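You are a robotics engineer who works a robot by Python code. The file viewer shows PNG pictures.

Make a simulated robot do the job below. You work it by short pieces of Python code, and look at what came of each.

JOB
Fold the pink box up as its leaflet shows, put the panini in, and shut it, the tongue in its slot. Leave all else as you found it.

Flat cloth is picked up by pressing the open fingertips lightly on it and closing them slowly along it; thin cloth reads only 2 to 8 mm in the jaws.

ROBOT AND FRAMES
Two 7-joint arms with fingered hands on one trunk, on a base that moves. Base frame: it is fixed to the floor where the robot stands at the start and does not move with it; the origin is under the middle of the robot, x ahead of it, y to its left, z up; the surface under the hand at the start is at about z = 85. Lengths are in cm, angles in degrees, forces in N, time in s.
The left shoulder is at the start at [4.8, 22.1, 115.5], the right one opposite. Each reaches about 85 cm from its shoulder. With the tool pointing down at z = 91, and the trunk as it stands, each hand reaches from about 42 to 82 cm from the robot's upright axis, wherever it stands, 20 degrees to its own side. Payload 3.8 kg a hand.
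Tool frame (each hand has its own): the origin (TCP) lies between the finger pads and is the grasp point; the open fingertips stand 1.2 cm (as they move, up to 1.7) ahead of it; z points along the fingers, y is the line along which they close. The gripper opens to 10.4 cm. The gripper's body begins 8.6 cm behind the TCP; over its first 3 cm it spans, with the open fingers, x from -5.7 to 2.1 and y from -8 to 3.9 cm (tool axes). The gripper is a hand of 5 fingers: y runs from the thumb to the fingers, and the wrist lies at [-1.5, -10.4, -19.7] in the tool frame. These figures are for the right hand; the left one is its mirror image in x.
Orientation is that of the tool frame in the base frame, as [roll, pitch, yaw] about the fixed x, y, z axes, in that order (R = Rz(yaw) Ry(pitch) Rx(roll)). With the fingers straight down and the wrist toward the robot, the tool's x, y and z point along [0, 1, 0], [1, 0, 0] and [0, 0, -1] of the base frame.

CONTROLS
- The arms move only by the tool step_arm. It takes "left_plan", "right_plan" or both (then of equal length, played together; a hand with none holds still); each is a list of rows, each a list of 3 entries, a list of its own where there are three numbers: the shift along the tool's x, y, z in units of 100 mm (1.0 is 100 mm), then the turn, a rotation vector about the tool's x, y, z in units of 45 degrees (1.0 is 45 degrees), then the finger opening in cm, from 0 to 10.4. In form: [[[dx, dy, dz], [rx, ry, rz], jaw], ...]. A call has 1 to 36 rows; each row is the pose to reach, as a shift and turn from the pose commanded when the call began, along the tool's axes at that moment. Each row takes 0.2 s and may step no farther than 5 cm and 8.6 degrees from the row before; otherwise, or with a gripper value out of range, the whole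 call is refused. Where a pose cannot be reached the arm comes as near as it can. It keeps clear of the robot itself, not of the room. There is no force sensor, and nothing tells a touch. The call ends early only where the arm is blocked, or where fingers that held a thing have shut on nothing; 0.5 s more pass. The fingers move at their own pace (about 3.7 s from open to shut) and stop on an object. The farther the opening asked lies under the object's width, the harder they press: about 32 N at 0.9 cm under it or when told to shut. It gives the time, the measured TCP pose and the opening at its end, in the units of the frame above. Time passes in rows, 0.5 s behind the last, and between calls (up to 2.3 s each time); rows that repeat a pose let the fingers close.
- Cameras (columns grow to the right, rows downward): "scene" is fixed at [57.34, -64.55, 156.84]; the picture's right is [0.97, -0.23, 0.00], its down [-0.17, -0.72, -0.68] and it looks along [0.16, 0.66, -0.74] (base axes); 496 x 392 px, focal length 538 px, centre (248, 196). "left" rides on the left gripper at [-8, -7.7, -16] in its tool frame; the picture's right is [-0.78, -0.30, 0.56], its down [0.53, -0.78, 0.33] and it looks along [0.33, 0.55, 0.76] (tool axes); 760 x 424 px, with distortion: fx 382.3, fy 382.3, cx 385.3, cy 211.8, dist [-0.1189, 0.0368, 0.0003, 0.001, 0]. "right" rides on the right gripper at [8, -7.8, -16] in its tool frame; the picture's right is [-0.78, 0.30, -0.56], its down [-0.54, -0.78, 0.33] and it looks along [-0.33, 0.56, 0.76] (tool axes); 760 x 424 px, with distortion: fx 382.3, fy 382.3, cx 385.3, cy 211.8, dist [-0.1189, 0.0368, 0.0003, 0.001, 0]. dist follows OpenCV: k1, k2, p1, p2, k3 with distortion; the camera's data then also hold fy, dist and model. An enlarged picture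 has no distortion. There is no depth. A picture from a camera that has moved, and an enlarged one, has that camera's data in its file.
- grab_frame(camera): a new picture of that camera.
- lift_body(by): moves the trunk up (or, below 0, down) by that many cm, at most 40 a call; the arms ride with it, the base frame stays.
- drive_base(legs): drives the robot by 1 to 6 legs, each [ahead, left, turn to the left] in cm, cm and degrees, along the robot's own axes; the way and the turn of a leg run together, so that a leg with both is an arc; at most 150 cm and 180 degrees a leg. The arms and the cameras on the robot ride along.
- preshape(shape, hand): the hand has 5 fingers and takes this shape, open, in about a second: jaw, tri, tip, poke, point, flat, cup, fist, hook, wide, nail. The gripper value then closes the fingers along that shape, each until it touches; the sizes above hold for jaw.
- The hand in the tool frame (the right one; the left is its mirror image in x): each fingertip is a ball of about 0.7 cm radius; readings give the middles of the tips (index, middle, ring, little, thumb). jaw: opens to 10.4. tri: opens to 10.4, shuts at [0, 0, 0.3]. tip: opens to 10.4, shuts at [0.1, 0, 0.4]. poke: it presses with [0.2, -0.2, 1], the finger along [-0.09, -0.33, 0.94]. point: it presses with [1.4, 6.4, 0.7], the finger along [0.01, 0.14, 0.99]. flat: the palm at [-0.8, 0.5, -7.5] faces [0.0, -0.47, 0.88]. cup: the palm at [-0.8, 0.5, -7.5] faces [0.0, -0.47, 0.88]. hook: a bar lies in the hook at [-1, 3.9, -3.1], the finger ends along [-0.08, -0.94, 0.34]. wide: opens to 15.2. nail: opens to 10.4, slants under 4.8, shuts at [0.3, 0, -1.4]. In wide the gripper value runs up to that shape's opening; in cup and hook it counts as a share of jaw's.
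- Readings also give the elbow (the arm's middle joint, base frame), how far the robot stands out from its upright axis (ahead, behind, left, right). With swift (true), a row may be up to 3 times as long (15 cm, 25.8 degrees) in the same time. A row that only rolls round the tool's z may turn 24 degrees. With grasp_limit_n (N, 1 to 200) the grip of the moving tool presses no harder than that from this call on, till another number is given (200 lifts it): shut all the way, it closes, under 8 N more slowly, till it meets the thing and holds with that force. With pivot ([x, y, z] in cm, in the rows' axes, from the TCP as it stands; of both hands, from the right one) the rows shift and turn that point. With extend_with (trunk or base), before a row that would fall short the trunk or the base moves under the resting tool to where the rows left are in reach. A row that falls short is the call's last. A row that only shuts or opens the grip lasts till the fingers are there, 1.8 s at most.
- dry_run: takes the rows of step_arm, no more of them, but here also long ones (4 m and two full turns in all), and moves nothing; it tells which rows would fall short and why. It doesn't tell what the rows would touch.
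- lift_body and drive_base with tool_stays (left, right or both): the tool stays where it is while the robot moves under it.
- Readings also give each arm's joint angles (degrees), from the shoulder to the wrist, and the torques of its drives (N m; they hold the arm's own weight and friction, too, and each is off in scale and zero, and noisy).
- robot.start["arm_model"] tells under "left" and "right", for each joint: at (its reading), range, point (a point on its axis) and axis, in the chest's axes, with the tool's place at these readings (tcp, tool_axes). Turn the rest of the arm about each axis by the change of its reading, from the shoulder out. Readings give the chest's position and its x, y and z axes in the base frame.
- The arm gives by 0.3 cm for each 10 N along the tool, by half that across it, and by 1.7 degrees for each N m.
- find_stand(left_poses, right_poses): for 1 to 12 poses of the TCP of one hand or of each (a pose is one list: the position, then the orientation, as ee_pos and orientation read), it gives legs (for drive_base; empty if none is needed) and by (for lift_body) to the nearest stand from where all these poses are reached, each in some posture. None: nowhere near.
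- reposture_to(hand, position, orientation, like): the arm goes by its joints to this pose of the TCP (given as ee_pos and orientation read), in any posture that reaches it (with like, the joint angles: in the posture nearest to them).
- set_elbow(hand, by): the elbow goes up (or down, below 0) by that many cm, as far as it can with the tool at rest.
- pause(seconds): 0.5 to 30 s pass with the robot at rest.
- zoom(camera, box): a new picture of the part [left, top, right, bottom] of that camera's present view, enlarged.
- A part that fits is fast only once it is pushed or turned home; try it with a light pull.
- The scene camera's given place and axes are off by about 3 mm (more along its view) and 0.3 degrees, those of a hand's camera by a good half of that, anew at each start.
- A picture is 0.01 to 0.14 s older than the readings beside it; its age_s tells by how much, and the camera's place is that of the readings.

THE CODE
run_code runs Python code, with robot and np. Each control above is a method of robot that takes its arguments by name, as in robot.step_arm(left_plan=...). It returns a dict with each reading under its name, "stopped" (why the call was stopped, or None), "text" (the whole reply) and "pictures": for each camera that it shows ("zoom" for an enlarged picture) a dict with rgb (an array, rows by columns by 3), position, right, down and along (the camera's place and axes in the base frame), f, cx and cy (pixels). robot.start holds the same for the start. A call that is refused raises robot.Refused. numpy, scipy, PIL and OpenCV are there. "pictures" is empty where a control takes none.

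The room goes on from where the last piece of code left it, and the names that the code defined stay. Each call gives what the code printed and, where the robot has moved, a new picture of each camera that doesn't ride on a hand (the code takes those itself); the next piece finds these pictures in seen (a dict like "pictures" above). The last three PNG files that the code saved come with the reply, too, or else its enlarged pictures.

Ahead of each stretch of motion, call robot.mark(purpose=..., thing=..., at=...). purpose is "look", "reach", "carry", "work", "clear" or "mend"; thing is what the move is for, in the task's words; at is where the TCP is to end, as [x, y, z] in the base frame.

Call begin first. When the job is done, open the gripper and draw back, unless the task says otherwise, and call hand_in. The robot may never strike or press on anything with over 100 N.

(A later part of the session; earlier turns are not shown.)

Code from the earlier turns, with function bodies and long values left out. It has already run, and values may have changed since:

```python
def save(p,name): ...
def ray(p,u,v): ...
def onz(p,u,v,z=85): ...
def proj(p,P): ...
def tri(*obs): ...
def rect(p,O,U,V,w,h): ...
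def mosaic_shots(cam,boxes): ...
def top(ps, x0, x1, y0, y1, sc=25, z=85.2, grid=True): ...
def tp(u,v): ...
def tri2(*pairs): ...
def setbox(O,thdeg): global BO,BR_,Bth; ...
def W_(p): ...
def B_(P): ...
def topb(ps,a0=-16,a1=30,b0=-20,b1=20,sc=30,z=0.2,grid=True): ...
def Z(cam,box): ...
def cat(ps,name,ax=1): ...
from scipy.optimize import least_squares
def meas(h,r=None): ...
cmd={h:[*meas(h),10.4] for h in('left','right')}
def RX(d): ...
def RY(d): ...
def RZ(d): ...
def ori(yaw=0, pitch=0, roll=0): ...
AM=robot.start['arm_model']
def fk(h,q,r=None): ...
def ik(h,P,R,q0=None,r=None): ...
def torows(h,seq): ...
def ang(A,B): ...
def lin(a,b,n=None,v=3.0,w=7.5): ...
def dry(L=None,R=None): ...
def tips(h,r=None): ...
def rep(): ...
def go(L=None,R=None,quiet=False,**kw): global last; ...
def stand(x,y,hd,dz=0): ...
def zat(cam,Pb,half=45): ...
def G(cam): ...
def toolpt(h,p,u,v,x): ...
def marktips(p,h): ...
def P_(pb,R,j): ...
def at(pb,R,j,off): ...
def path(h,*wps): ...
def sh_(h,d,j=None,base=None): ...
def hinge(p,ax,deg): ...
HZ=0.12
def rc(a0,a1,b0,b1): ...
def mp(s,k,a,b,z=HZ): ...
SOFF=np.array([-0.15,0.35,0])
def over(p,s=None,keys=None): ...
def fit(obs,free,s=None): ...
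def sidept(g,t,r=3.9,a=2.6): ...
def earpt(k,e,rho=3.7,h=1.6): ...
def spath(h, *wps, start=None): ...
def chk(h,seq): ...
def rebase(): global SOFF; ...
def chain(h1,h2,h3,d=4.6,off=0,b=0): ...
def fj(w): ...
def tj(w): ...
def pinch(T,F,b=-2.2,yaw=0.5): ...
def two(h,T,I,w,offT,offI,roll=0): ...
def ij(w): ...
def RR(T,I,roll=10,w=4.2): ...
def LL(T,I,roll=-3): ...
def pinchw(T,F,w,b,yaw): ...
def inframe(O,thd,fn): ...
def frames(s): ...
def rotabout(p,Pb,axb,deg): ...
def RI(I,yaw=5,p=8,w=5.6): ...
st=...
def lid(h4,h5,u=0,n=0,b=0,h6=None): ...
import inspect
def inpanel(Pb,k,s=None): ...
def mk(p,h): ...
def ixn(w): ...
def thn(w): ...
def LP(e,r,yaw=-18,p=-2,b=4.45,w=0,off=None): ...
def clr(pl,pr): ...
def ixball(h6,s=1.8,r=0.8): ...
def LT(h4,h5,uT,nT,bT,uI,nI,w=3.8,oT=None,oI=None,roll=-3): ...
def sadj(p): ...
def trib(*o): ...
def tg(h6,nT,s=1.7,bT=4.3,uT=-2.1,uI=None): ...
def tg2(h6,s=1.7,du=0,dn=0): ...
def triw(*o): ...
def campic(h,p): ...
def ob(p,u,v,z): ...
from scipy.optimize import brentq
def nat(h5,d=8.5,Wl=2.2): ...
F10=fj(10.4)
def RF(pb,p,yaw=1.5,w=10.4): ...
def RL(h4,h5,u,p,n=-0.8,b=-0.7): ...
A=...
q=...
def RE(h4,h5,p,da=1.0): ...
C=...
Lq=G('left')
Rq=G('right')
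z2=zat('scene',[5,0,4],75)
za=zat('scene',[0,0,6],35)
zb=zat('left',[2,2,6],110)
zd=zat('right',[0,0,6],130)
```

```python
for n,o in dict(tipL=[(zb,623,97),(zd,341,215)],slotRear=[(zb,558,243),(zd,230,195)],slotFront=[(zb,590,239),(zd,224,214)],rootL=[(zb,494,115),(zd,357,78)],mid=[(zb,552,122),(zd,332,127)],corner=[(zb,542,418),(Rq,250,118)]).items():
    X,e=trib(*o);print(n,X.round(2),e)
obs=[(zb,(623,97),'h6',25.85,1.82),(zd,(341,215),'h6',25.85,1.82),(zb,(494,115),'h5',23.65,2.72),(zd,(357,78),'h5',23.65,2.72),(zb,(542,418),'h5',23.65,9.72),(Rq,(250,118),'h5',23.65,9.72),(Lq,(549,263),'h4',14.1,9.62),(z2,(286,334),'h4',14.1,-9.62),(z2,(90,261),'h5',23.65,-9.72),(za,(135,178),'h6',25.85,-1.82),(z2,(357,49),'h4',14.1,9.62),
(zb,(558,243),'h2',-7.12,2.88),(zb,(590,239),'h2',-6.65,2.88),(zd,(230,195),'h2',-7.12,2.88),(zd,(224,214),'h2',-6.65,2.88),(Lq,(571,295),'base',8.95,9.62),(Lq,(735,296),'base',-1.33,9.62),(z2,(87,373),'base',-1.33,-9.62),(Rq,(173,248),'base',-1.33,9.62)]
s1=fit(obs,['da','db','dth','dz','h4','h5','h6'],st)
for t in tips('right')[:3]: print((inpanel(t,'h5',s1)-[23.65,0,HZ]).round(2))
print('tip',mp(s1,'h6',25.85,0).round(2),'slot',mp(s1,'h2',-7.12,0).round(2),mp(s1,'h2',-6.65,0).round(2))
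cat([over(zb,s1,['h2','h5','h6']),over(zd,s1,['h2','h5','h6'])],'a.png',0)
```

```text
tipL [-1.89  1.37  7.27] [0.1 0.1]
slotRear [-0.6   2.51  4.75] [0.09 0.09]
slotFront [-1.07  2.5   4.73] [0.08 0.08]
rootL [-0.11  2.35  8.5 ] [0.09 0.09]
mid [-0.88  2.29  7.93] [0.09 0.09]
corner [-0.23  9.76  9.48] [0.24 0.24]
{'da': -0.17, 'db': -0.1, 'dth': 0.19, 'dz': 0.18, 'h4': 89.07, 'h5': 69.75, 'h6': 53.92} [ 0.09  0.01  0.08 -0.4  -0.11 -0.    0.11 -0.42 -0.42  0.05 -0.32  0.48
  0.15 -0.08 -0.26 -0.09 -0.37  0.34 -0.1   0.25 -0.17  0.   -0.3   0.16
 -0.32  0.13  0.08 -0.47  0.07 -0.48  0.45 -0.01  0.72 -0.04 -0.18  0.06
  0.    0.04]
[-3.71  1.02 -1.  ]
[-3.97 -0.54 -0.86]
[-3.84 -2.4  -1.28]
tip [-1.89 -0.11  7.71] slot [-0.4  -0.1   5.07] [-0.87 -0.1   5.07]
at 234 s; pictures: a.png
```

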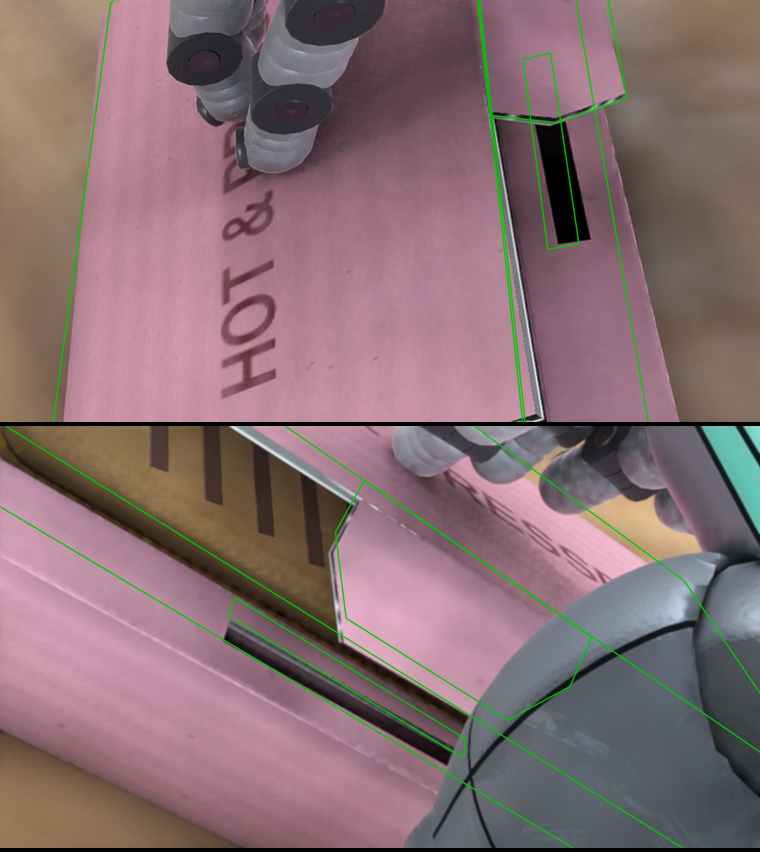

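```python
st.update(h4=s1['h4'],h5=s1['h5'],h6=s1['h6'])
R=[sh_('right',d) for d in ([-0.1,0,-0.4],[0,0,-0.75],[0.4,0,-0.95],[0.9,0,-1.05],[1.2,0,-1.1])]
go(None,R)
def look():
    global Lq,Rq,z2,za,zb,zd
    Lq=G('left');Rq=G('right');z2=zat('scene',[4,-1,3],75);za=zat('scene',[0,-1,6],35);zb=Z('left',[530,100,760,305]);zd=zat('right',[0,1,5.5],130)
    cat([z2,za],'a.png');cat([zb,zd],'b.png',0)
look();cat([Lq,G('left')],'c.png',0)
```

```text
t 237.1 stopped None
left tcp(box) [11.65 16.65 16.12] err [-0.28 -0.16  0.12] ang 0.26 w 3.77 idx [12.49 14.88 18.36] th [ 9.96 19.2  16.57]
   q [54.2, 31.1, -9.6, 79.8, 82.6, -88.9, -48.6] tq [19.38, 4.36, 6.15, 5.66, 0.91, 0.65, 0.04]
   tips [[-0.23, 2.59, -1.45], [0.95, -0.38, -4.83], [2.56, -0.76, -5.51], [3.63, -0.79, -6.25], [-0.07, -2.72, -1.46]]
right tcp(box) [-0.45  0.3   5.92] err [0.07 0.05 0.17] ang 0.31 w 9.44 idx [4.27 0.97 6.86] th [-6.1   0.18  4.04]
   q [78.3, 12.6, -90.7, 114.0, 17.4, -106.6, 98.6] tq [16.88, -1.02, 4.71, 1.69, -0.59, -0.05, 0.0]
   tips [[0.57, 4.8, 0.5], [-1.02, 5.88, 0.44], [-2.82, 6.0, 0.02], [-4.29, 5.72, -1.95], [0.0, -5.96, 0.13]]
at 238 s; pictures: scene, a.png, b.png, c.png
```

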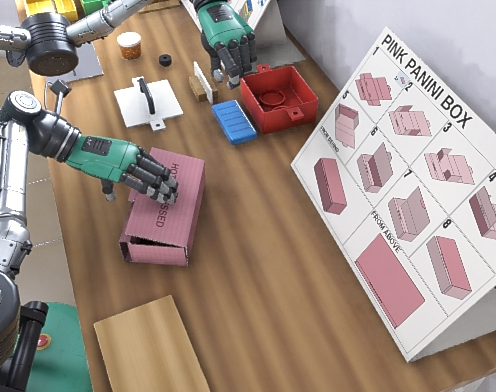

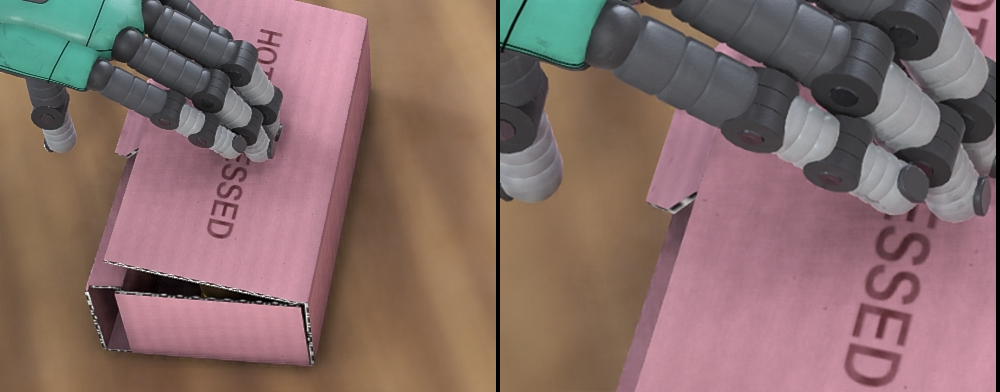

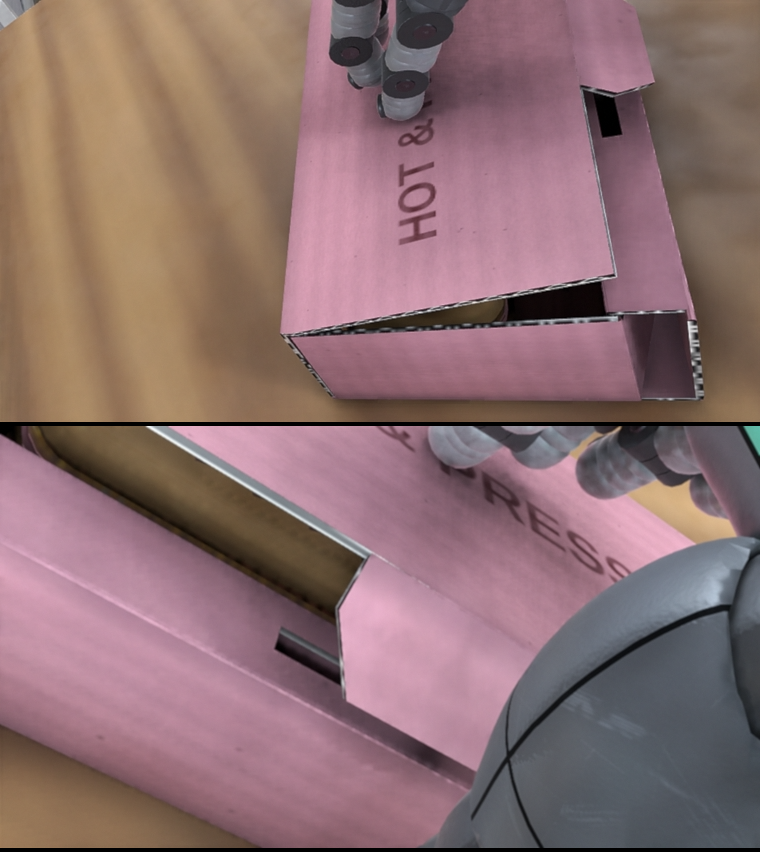

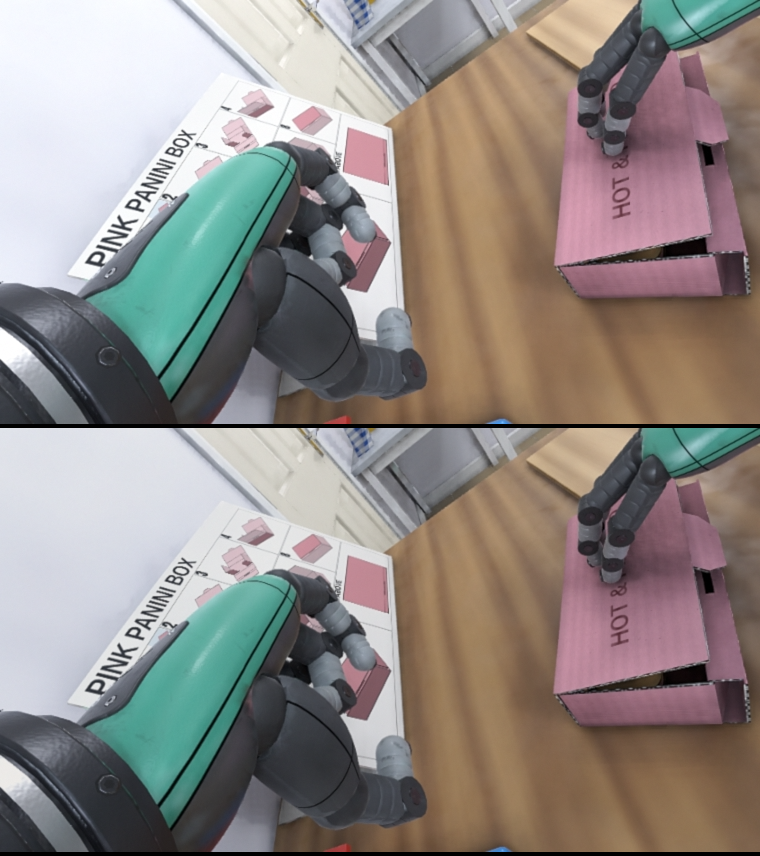

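```python
zb0,zd0,z20=zb,zd,z2
obs=[(zb,(652,84),'h6',25.85,1.82),(zb,(584,89),'h5',23.65,2.72),(zb,(614,276),'h5',23.65,9.72),(zb,(285,337),'h4',14.1,9.62),(zb,(333,397),'base',8.95,9.62),(zb,(699,398),'base',-1.33,9.62),(zb,(603,137),'h2',-7.12,2.88),(zb,(622,135),'h2',-6.65,2.88),
(z2,(308,305),'h4',14.1,-9.62),(z2,(104,262),'h5',23.65,-9.72),(z2,(107,349),'base',-1.33,-9.62),(z2,(312,364),'base',8.95,-9.62),(z2,(366,17),'h4',14.1,9.62),(za,(148,203),'h6',25.85,-1.82),(z2,(87,291),'h1',-6.1,-9.7)]
s1=fit(obs,['da','db','dth','dz','h4','h5','h6'],dict(st,h5=82))
for t in tips('right')[:3]: print((inpanel(t,'h5',s1)-[23.65,0,HZ]).round(2))
print('tip',mp(s1,'h6',25.85,0).round(2),'slot',mp(s1,'h2',-7.12,0).round(2),mp(s1,'h2',-6.65,0).round(2))
look()
cat([over(z2,s1),over(z2,dict(st,h4=s1['h4'],h5=s1['h5']))],'a.png');cat([over(zb,s1)],'c.png')
```

```text
{'da': -0.26, 'db': -0.1, 'dth': 1.63, 'dz': 0.18, 'h4': 87.59, 'h5': 79.78, 'h6': 57.53} [ 0.14  0.    0.01 -0.19  0.15 -0.02 -0.25 -0.22  0.07 -0.03  0.22  0.1
 -0.12  0.12 -0.09  0.05 -0.04 -0.11  0.   -0.07 -0.05 -0.01 -0.02  0.11
  0.26  0.15  0.18  0.06  0.17 -0.  ]
[-4.75  0.95 -0.37]
[-5.65 -0.65 -0.95]
[-5.54 -2.45 -1.37]
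tip [-1.97 -0.15  5.98] slot [-0.48 -0.11  5.07] [-0.95 -0.12  5.07]
at 241 s; pictures: b.png, a.png, c.png
```

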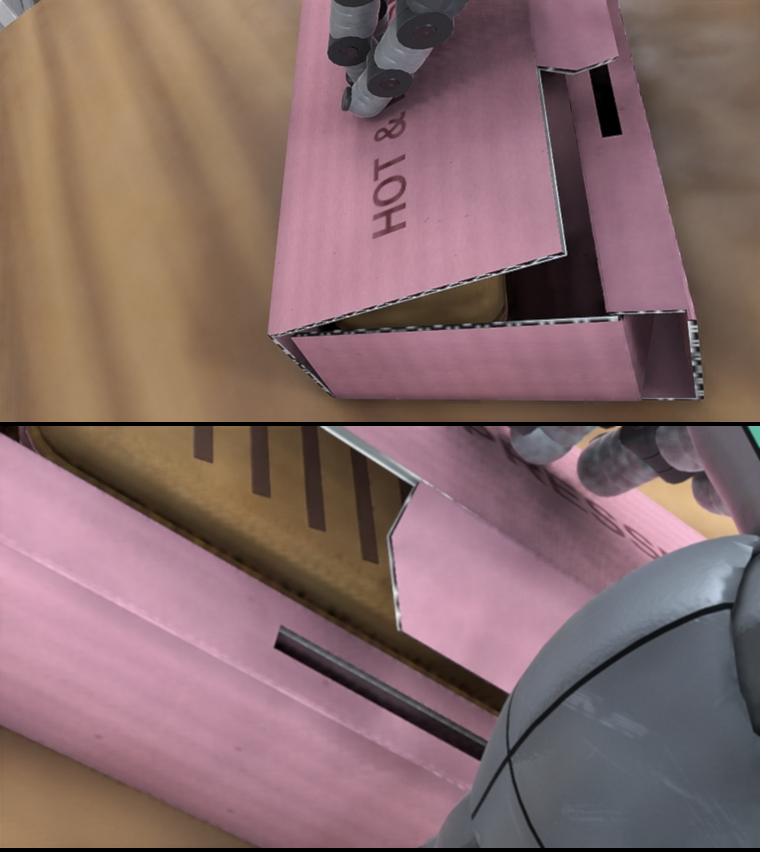

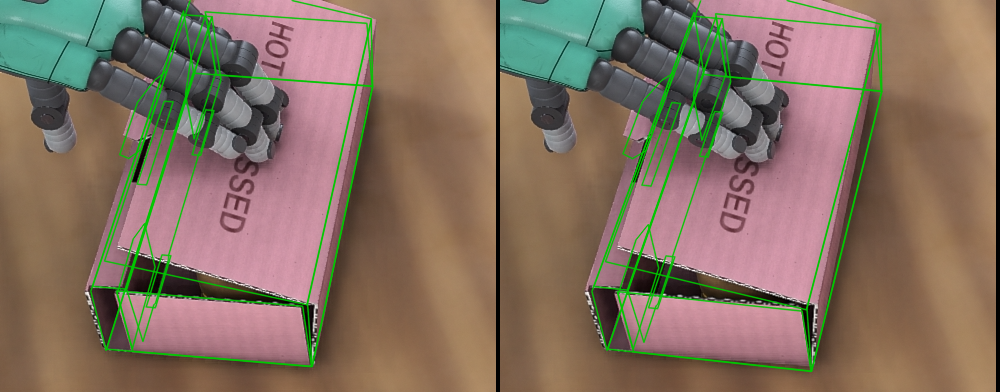

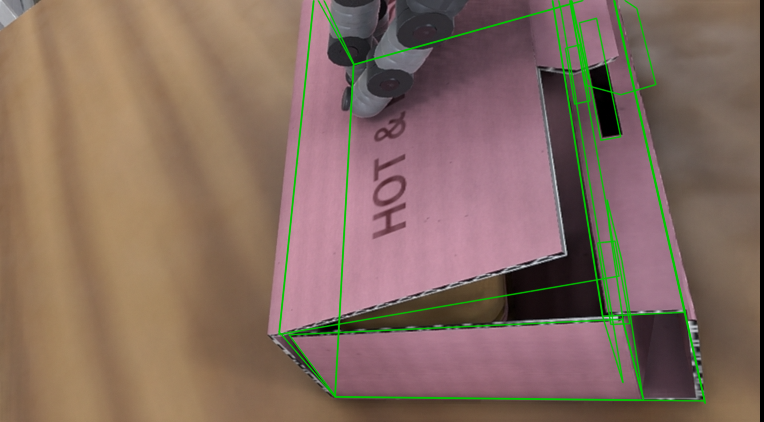

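```python
ims=[]
for i in range(4):
    last=robot.pause(seconds=0.5);print(last['t'],last['right_gripper_width'],last['right_fingertips'],last['right_ee_pos'])
    ims.append(Z('left',[530,100,760,305])['rgb'][:,230:730])
cat([cat(ims[:2],None),cat(ims[2:],None)],'a.png',0)
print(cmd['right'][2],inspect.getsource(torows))
```

```text
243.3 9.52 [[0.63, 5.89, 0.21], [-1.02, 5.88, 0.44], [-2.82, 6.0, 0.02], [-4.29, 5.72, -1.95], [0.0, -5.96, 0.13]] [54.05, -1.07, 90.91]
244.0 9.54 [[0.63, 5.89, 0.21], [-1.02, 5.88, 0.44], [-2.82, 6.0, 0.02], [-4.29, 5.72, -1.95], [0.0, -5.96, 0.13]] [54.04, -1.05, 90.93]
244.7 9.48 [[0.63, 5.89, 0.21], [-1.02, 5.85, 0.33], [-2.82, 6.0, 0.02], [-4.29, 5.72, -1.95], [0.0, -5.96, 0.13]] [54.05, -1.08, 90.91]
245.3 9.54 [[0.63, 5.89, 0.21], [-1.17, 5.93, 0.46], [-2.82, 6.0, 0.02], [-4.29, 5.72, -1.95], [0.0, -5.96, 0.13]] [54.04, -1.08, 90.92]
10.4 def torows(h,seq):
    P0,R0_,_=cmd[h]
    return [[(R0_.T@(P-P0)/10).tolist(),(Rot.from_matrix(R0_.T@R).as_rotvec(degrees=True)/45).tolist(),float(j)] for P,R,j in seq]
at 246 s; pictures: scene, a.png
```

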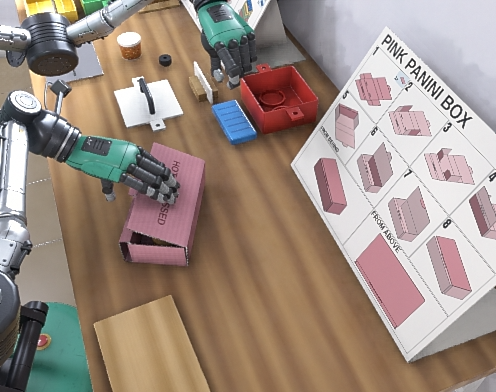

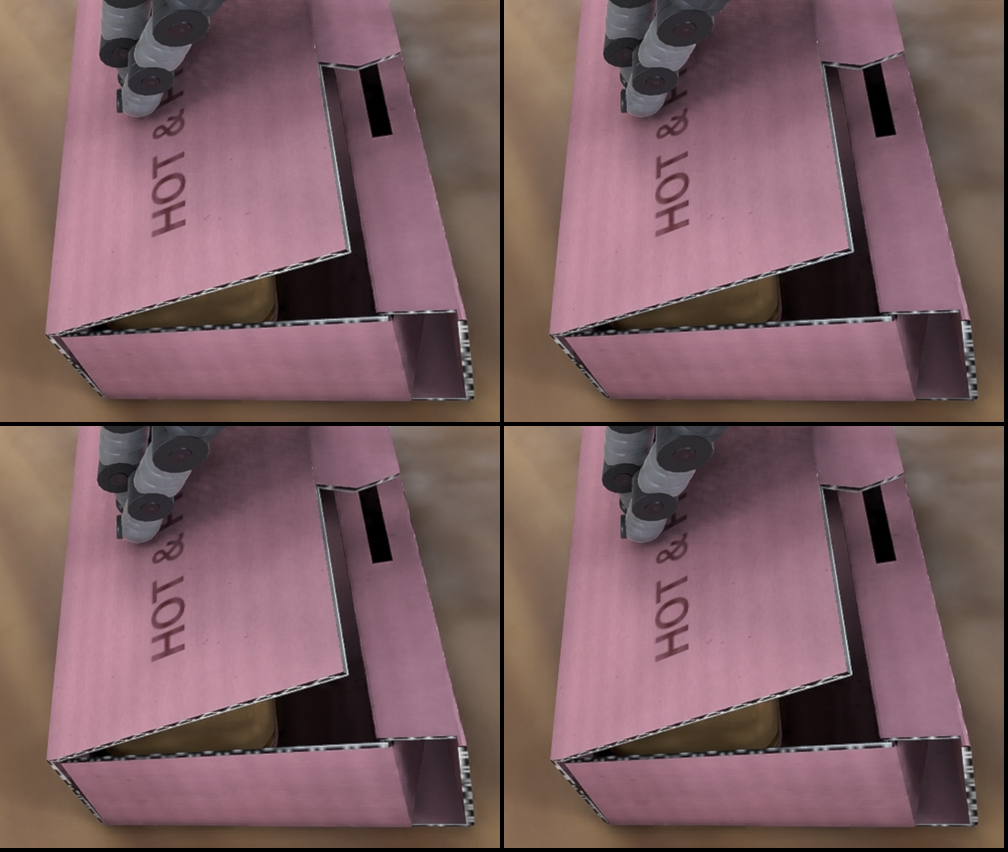

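```python
st.update(s1);st['dz']=0.18;rebase()
last=robot.pause(seconds=0.5);print(last['t'],last['right_gripper_width'],last['right_fingertips'])
look()
```

```text
248.2 9.54 [[0.63, 5.89, 0.21], [-1.17, 5.93, 0.46], [-2.82, 6.0, 0.02], [-4.29, 5.72, -1.95], [0.0, -5.96, 0.13]]
at 249 s; pictures: scene, a.png, b.png
```

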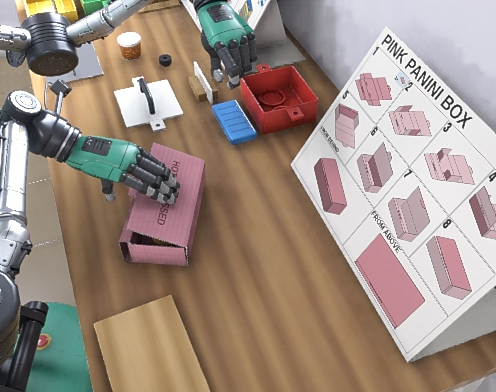

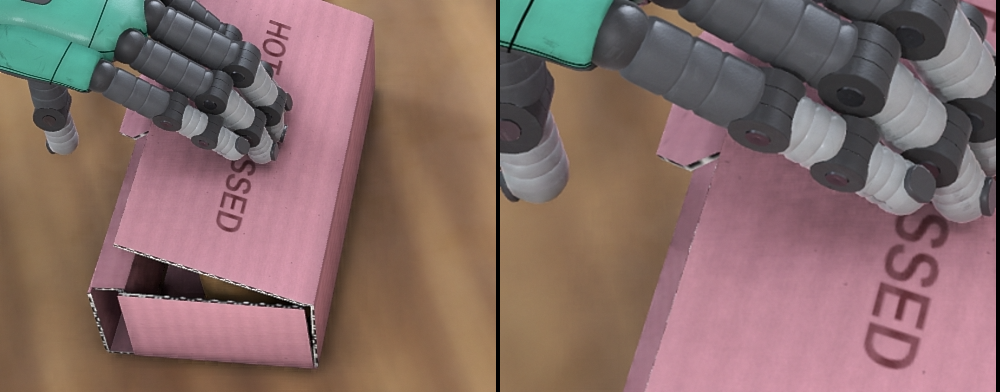

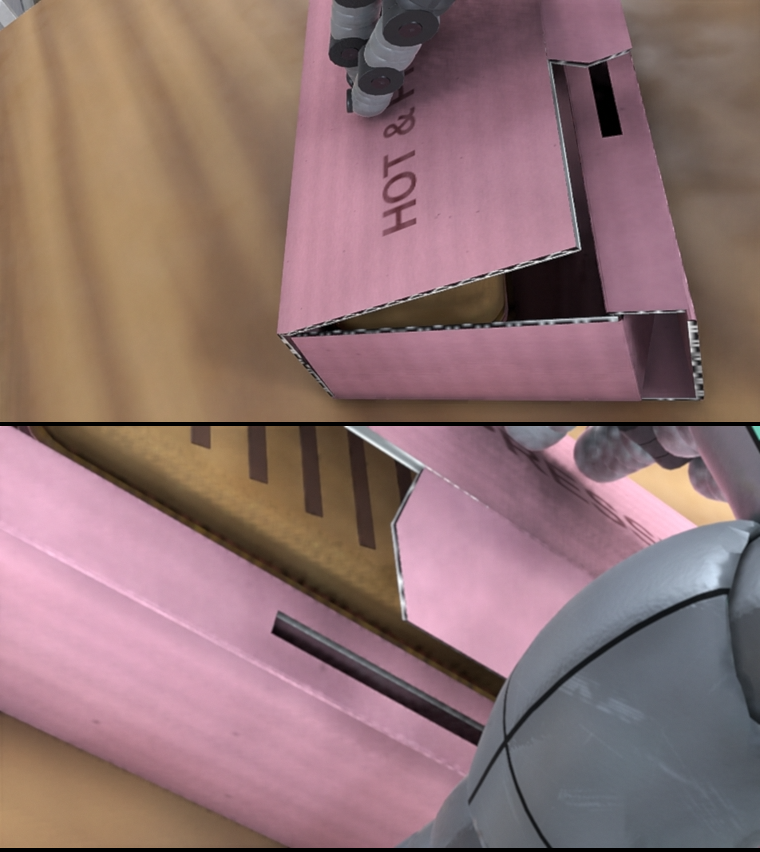

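```python
def fit2(obs,free,s=None):
    s=dict(s or st);cams=[]
    def cid(p):
        for i,c in enumerate(cams):
            if np.linalg.norm(np.array(c)-p['position'])<1: return i
        cams.append(p['position']);return len(cams)-1
    ids=[cid(o[0]) for o in obs];n=len(free)
    def f(x):
        s.update(zip(free,x[:n]));out=[];O=x[n:].reshape(-1,3)
        for (p,uv,k,a,b,*z),i in zip(obs,ids):
            off=(SOFF if p['position'][2]>150 else 0)+O[i]
            X=W_(mp(s,k,a,b,HZ+(z[0] if z else 0))+off);out+=list((proj(p,X)-uv)/p['f']*np.linalg.norm(X-p['position']))
        return out+list(0.2*O.ravel())
    r=least_squares(f,[s[k] for k in free]+[0]*3*len(cams));s.update(zip(free,[round(float(x),2) for x in r.x[:n]]))
    print({k:s[k] for k in free},r.x[n:].round(2),np.round(r.fun[:2*len(obs)],2))
    print('tip',mp(s,'h6',25.85,0).round(2),'H6',mp(s,'h5',23.65,0).round(2),'slot',mp(s,'h2',-7.12,0,HZ-.1).round(2),mp(s,'h2',-6.65,0,HZ-.1).round(2))
    for t in tips('right')[:2]: print('finger',t.round(2),(inpanel(t,'h5',s)-[23.65,0,HZ]).round(2))
    return s
def fixedL(): return [(zb,(333,397),'base',8.95,9.62),(zb,(699,398),'base',-1.33,9.62),(zb,(603,137),'h2',-7.12,2.88,-.1),(zb,(622,135),'h2',-6.65,2.88,-.1),(zb,(292,336),'sL',8.92,14.52),(zb,(606,312),'h2',-7.75,9.4,-.1)]
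def fixedS(): return [(z2,(108,351),'base',-1.33,-9.62),(z2,(314,366),'base',8.95,-9.62),(z2,(89,293),'h1',-6.1,-9.7),(z2,(304,309),'sR',8.92,-14.52)]
obs=fixedL()+fixedS()+[(zb,(631,51),'h6',25.85,1.82),(zb,(551,62),'h5',23.65,2.72),(zb,(578,248),'h5',23.65,9.72),(zb,(281,335),'h4',14.1,9.62),
(z2,(312,307),'h4',14.1,-9.62),(z2,(114,245),'h5',23.65,-9.72),(za,(157,157),'h6',25.85,-1.82),
(zd,(278,185),'h2',-7.12,2.88,-.1),(zd,(271,206),'h2',-6.65,2.88,-.1),(zd,(404,193),'h6',25.85,1.82),(zd,(419,46),'h5',23.65,2.72)]
s1=fit2(obs,['h4','h5','h6','dth'],dict(st,h4=84,h5=80))
cat([over(zb,s1,['h2','h4','h5','h6']),over(zd,s1,['h2','h5','h6'])],'a.png',0)
```

```text
{'h4': 85.58, 'h5': 72.8, 'h6': 55.98, 'dth': 0.16} [ 0.02 -0.17 -0.27 -0.11 -0.03 -0.01 -0.16 -0.   -0.15] [ 0.2  -0.04  0.23  0.05 -0.12  0.1  -0.1   0.03 -0.   -0.06 -0.13  0.06
 -0.07  0.03 -0.04  0.12  0.09  0.02 -0.01 -0.06  0.04 -0.02 -0.02 -0.05
  0.04  0.   -0.14 -0.11  0.02 -0.09 -0.06 -0.03  0.08 -0.   -0.01 -0.03
  0.   -0.03 -0.02  0.05  0.03  0.  ]
tip [-1.35 -0.    7.71] H6 [0.47 0.   8.95] slot [-0.23 -0.    5.17] [-0.7  -0.    5.17]
finger [5.51 1.   7.46] [-5.23  0.99 -0.47]
finger [ 5.61 -0.8   7.23] [-5.41 -0.81 -0.29]
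at 249 s; pictures: a.png
```

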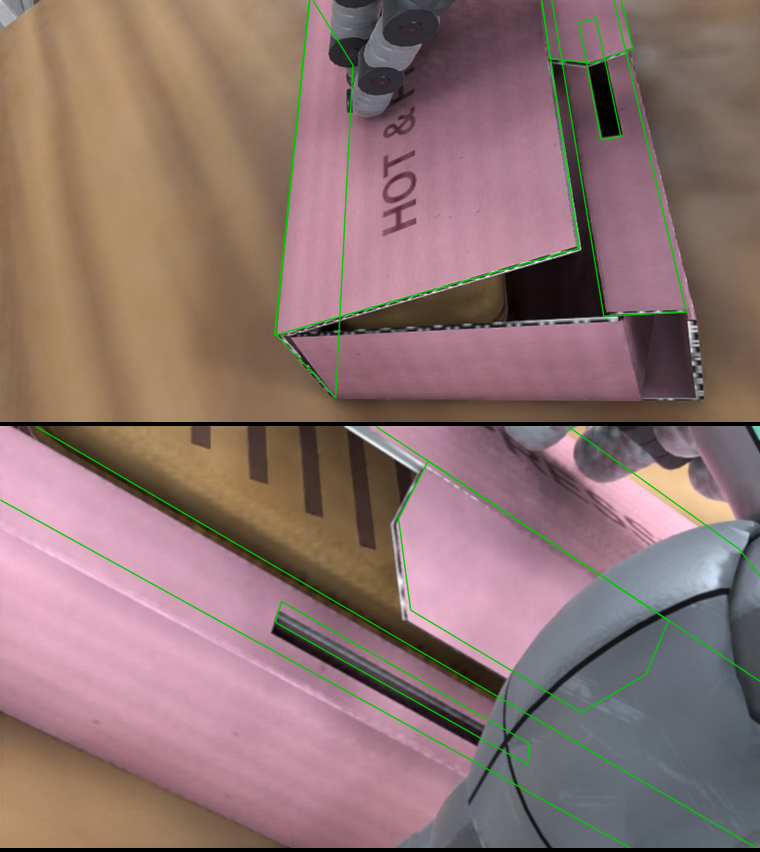

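```python
st.update(s1)
def solve_tip(a,z,h6=None):
    s=dict(st);s['h6']=h6 or st['h6']
    def f(x):
        s.update(h4=x[0],h5=x[1]);p=mp(s,'h6',25.85,0);return [p[0]-a,p[2]-z]
    r=least_squares(f,[st['h4'],st['h5']]);f(r.x);return s
def fdisp(s):
    t=tips('right')[1];c=inpanel(t,'h5');c[0]-=0.6*np.radians(s['h4']+s['h5']-st['h4']-st['h5'])
    return mp(s,'h5',*c)-t
ss=[solve_tip(a,z) for a,z in[(-1.15,7.15),(-0.8,6.55),(-0.35,6.05),(-0.05,5.85)]]
ds=[fdisp(s) for s in ss]
for s,d in zip(ss,ds): print(round(s['h4'],1),round(s['h5'],1),d.round(2))
R=[sh_('right',d) for d in ds]
go(None,R)
look()
```

```text
82.3 78.9 [ 0.24  0.   -0.23]
77.5 86.5 [ 0.62  0.   -0.5 ]
71.9 94.0 [ 1.08  0.   -0.76]
68.3 98.1 [ 1.38  0.   -0.91]
t 252.1 stopped None
left tcp(box) [12.37 16.4  16.12] err [-0.29 -0.16  0.12] ang 0.26 w 3.77 idx [13.16 14.61 18.36] th [10.76 18.99 16.57]
   q [54.2, 31.1, -9.6, 79.8, 82.6, -88.9, -48.6] tq [19.21, 4.07, 6.21, 5.92, 0.94, 0.63, 0.07]
   tips [[-0.23, 2.59, -1.45], [0.95, -0.38, -4.83], [2.56, -0.76, -5.51], [3.63, -0.79, -6.25], [-0.07, -2.72, -1.46]]
right tcp(box) [1.12 0.51 5.  ] err [-0.01  0.15  0.15] ang 0.38 w 9.53 idx [6.81 1.11 6.55] th [-4.53  0.54  3.1 ]
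   q [77.8, 13.1, -91.3, 111.7, 16.4, -103.8, 98.1] tq [15.57, -0.99, 4.57, 2.07, -0.44, 0.02, 0.05]
   tips [[0.63, 5.89, 0.21], [-1.17, 5.93, 0.46], [-2.82, 6.0, 0.02], [-4.29, 5.72, -1.95], [0.0, -5.96, 0.13]]
at 253 s; pictures: scene, a.png, b.png
```

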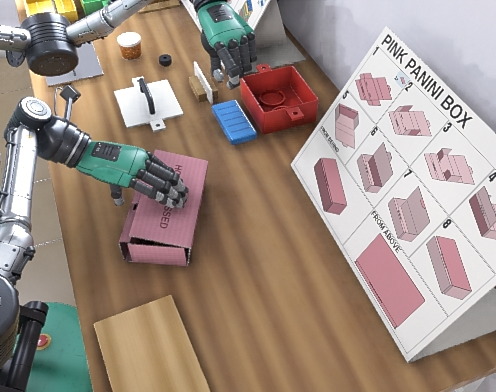

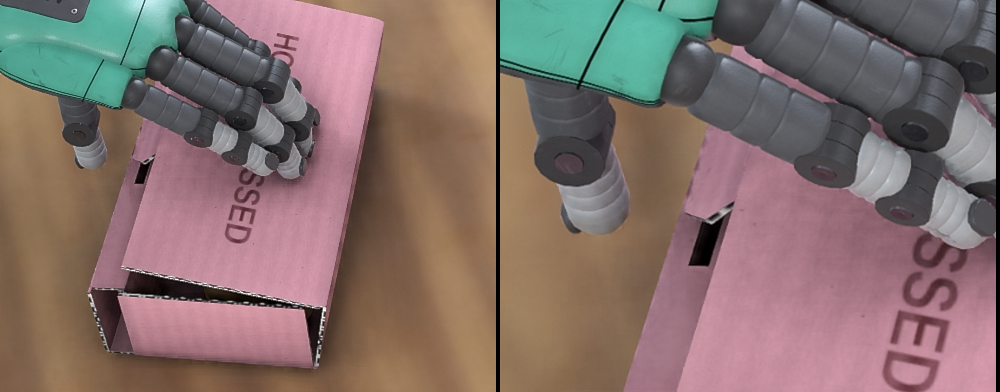

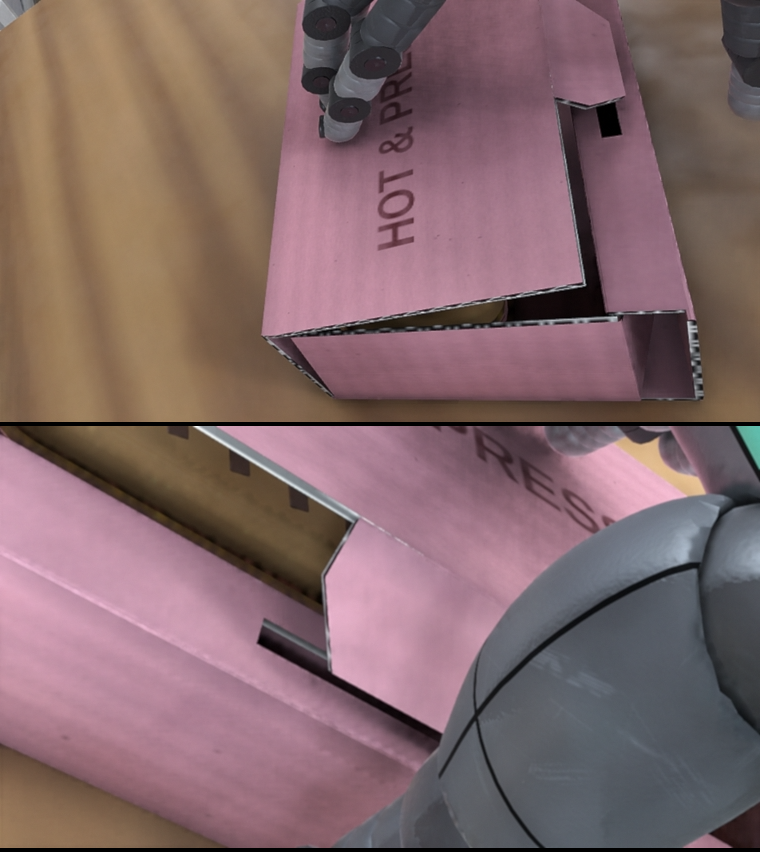

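```python
obs=fixedL()+fixedS()+[(zb,(623,98),'h6',25.85,1.82),(zb,(557,100),'h5',23.65,2.72),(zb,(583,285),'h5',23.65,9.72),(zb,(266,336),'h4',14.1,9.62),(zb,(608,20),'h6',25.85,-1.82),
(z2,(323,309),'h4',14.1,-9.62),(z2,(122,268),'h5',23.65,-9.72),(za,(184,214),'h6',25.85,-1.82),(za,(211,266),'h2',-7.12,-2.88,-.1),(za,(189,265),'h2',-6.65,-2.88,-.1),
(zd,(264,193),'h2',-7.12,2.88,-.1),(zd,(257,217),'h2',-6.65,2.88,-.1),(zd,(331,244),'h6',25.85,1.82),(zd,(356,93),'h5',23.65,2.72)]
s1=fit2(obs,['h4','h5','h6','dth'],dict(st,h4=78,h5=90))
look()
```

```text
{'h4': 78.98, 'h5': 89.36, 'h6': 55.57, 'dth': 0.21} [ 0.01 -0.16 -0.23 -0.13 -0.08  0.08 -0.27  0.01 -0.23] [ 0.19 -0.03  0.24  0.04 -0.13  0.08 -0.11  0.02 -0.01 -0.06 -0.12  0.06
 -0.11  0.02 -0.07  0.11  0.05  0.01 -0.04 -0.07  0.08 -0.05 -0.06 -0.07
  0.03 -0.06 -0.17 -0.08  0.01  0.11  0.07 -0.1  -0.08 -0.04  0.06  0.
  0.04  0.04  0.09  0.03 -0.   -0.03  0.   -0.03 -0.01  0.03  0.02  0.02]
tip [-1.   -0.    5.76] H6 [0.58 0.   7.29] slot [-0.23 -0.    5.17] [-0.7  -0.    5.17]
finger [6.81 1.11 6.55] [-6.25  1.08 -0.54]
finger [ 6.92 -0.69  6.32] [-6.4  -0.72 -0.33]
at 255 s; pictures: a.png, b.png
```

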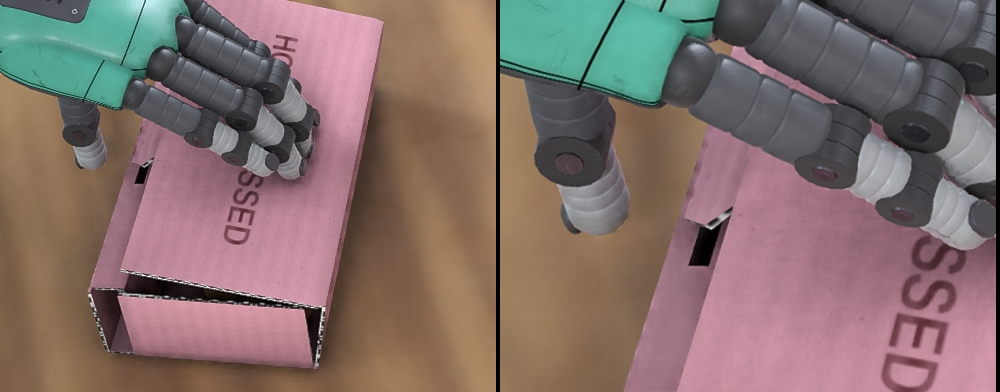

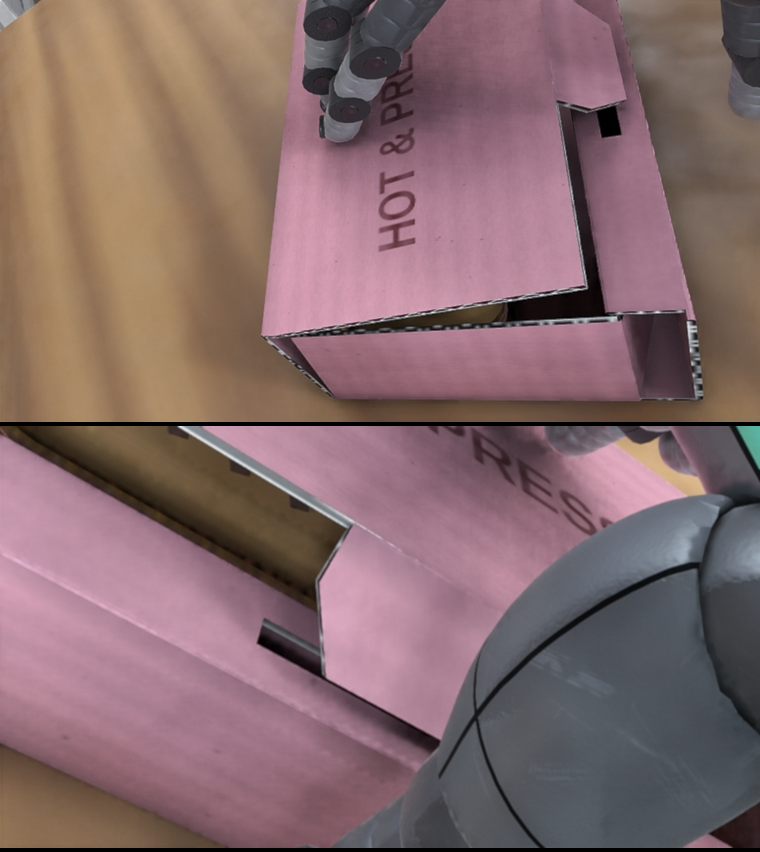

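```python
st.update(s1)
R=[sh_('right',d) for d in ([0.35,0,-0.09],[0.8,0,-0.2],[1.15,0,-0.28])]
go(None,R)
look()
```

```text
t 258.2 stopped None
left tcp(box) [12.38 16.41 16.12] err [-0.28 -0.14  0.12] ang 0.26 w 3.77 idx [13.17 14.62 18.36] th [10.76 19.01 16.57]
   q [54.2, 31.1, -9.6, 79.8, 82.6, -88.9, -48.6] tq [19.26, 3.93, 5.95, 5.55, 0.92, 0.6, 0.07]
   tips [[-0.23, 2.59, -1.45], [0.95, -0.38, -4.83], [2.56, -0.76, -5.51], [3.63, -0.79, -6.25], [-0.07, -2.72, -1.46]]
right tcp(box) [2.25 0.45 4.64] err [-0.03  0.09  0.07] ang 0.38 w 9.54 idx [7.94 1.05 6.19] th [-3.4   0.48  2.74]
   q [77.8, 13.6, -91.0, 110.1, 16.3, -101.9, 97.3] tq [16.49, -0.8, 4.72, 1.8, -0.43, 0.0, -0.03]
   tips [[0.63, 5.89, 0.21], [-1.14, 5.99, 0.41], [-2.82, 6.0, 0.02], [-4.29, 5.72, -1.95], [0.0, -5.96, 0.13]]
at 259 s; pictures: scene, a.png, b.png
```

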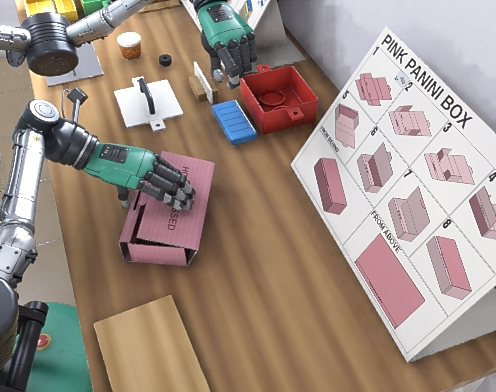

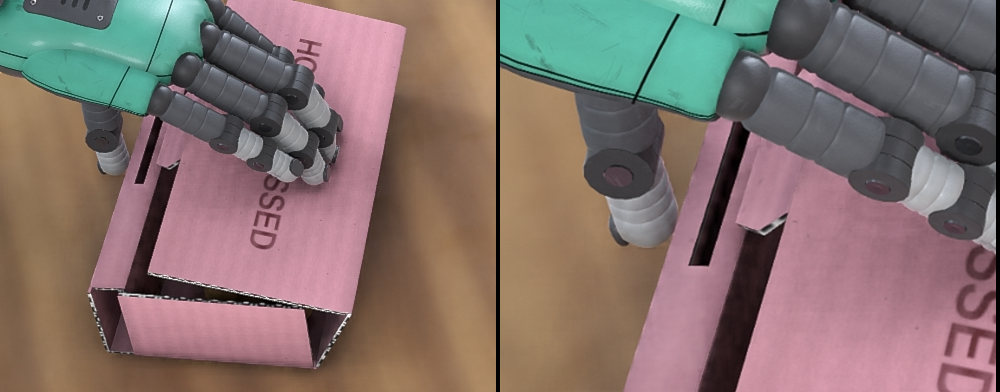

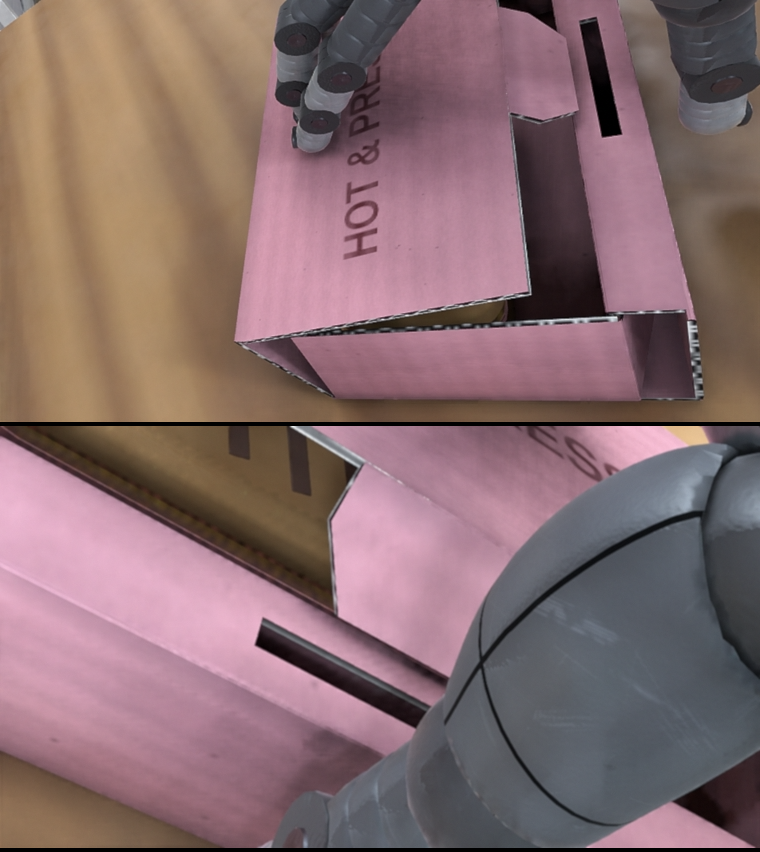

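```python
obs=fixedL()+fixedS()+[(zb,(577,111),'h6',25.85,1.82),(zb,(512,115),'h5',23.65,2.72),(zb,(529,293),'h5',23.65,9.72),(zb,(238,342),'h4',14.1,9.62),(zb,(566,37),'h6',25.85,-1.82),(zb,(579,20),'h2',-7.12,-2.88,-.1),(zb,(596,17),'h2',-6.65,-2.88,-.1),
(z2,(350,315),'h4',14.1,-9.62),(z2,(148,273),'h5',23.65,-9.72),(za,(236,222),'h6',25.85,-1.82),(za,(211,266),'h2',-7.12,-2.88,-.1),(za,(189,265),'h2',-6.65,-2.88,-.1),
(zd,(263,192),'h2',-7.12,2.88,-.1),(zd,(255,219),'h2',-6.65,2.88,-.1),(zd,(335,184),'h6',25.85,1.82),(zd,(361,40),'h5',23.65,2.72)]
s1=fit2(obs,['h4','h5','h6','dth'],dict(st,h4=65,h5=102))
look()
```

```text
{'h4': 65.05, 'h5': 102.59, 'h6': 55.07, 'dth': 0.15} [-0.01 -0.13 -0.17 -0.09 -0.13  0.17 -0.24 -0.02 -0.21] [ 0.18 -0.05  0.26  0.04 -0.1   0.06 -0.08 -0.01 -0.02 -0.08 -0.11  0.05
 -0.11  0.   -0.06  0.1   0.05 -0.   -0.04 -0.08  0.07 -0.01 -0.07 -0.08
  0.01 -0.02 -0.14 -0.07 -0.    0.04 -0.02  0.08 -0.01  0.    0.02 -0.06
 -0.05 -0.02  0.06  0.04  0.04  0.02  0.09  0.   -0.02 -0.04 -0.   -0.05
  0.01  0.09  0.01 -0.01]
tip [0.18 0.   5.52] H6 [1.79 0.   7.01] slot [-0.23 -0.    5.17] [-0.7  -0.    5.17]
finger [7.94 1.05 6.19] [-6.18  1.03 -0.52]
finger [ 8.09 -0.72  6.03] [-6.36 -0.74 -0.38]
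at 261 s; pictures: a.png, b.png
```

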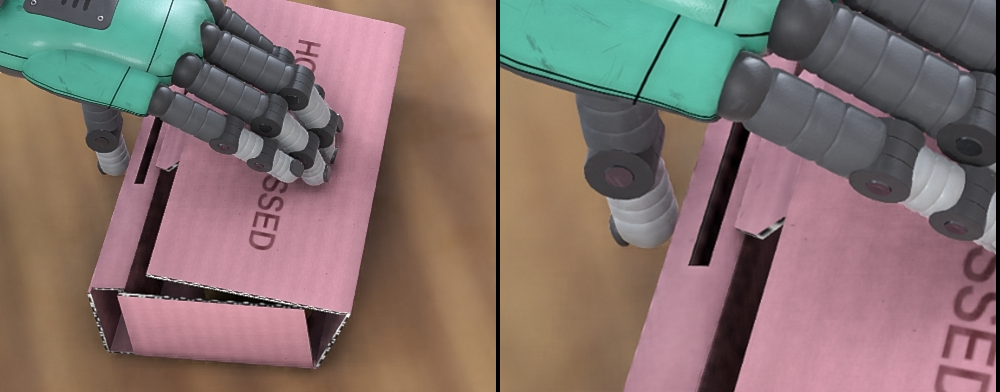

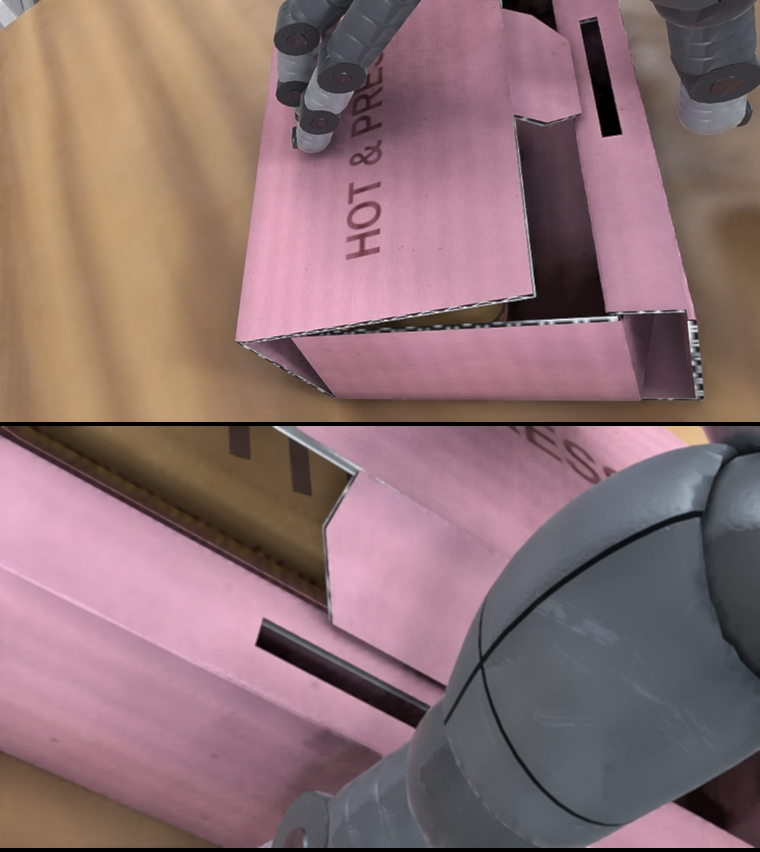

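```python
st.update(s1);st.update(solve_tip(0.08,5.38))
ss=[solve_tip(a,z) for a,z in[(-0.15,5.05),(-0.4,4.8),(-0.7,4.55),(-1.05,4.35)]]
ds=[fdisp(s) for s in ss]
for s,d in zip(ss,ds): print(round(s['h4'],1),round(s['h5'],1),d.round(2))
R=[sh_('right',d) for d in ds]
robot.mark(purpose='work',thing='tongue into its slot',at=[float(x) for x in R[-1][0]])
go(None,R)
look()
```

```text
68.8 102.0 [-0.24 -0.   -0.03]
71.9 100.7 [-0.5  -0.   -0.03]
75.6 98.8 [-0.83 -0.   -0.03]
79.8 96.1 [-1.2  -0.   -0.03]
t 262.7 stopped None
left tcp(box) [12.39 16.42 16.11] err [-0.27 -0.14  0.11] ang 0.26 w 3.77 idx [13.18 14.63 18.35] th [10.77 19.01 16.56]
   q [54.2, 31.1, -9.6, 79.8, 82.6, -88.9, -48.6] tq [19.13, 3.98, 6.04, 5.33, 0.87, 0.62, 0.04]
   tips [[-0.23, 2.59, -1.45], [0.95, -0.38, -4.83], [2.56, -0.76, -5.51], [3.63, -0.79, -6.25], [-0.07, -2.72, -1.46]]
right tcp(box) [1.04 0.23 4.67] err [-0.05 -0.12  0.13] ang 0.36 w 9.53 idx [6.73 0.84 6.22] th [-4.61  0.25  2.77]
   q [78.1, 13.3, -91.9, 112.0, 16.7, -103.5, 98.8] tq [15.72, -1.56, 4.46, 1.85, -0.41, -0.39, 0.0]
   tips [[0.63, 5.89, 0.21], [-1.15, 5.92, 0.42], [-2.82, 6.0, 0.02], [-4.29, 5.72, -1.95], [0.0, -5.96, 0.13]]
at 263 s; pictures: scene, a.png, b.png
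```

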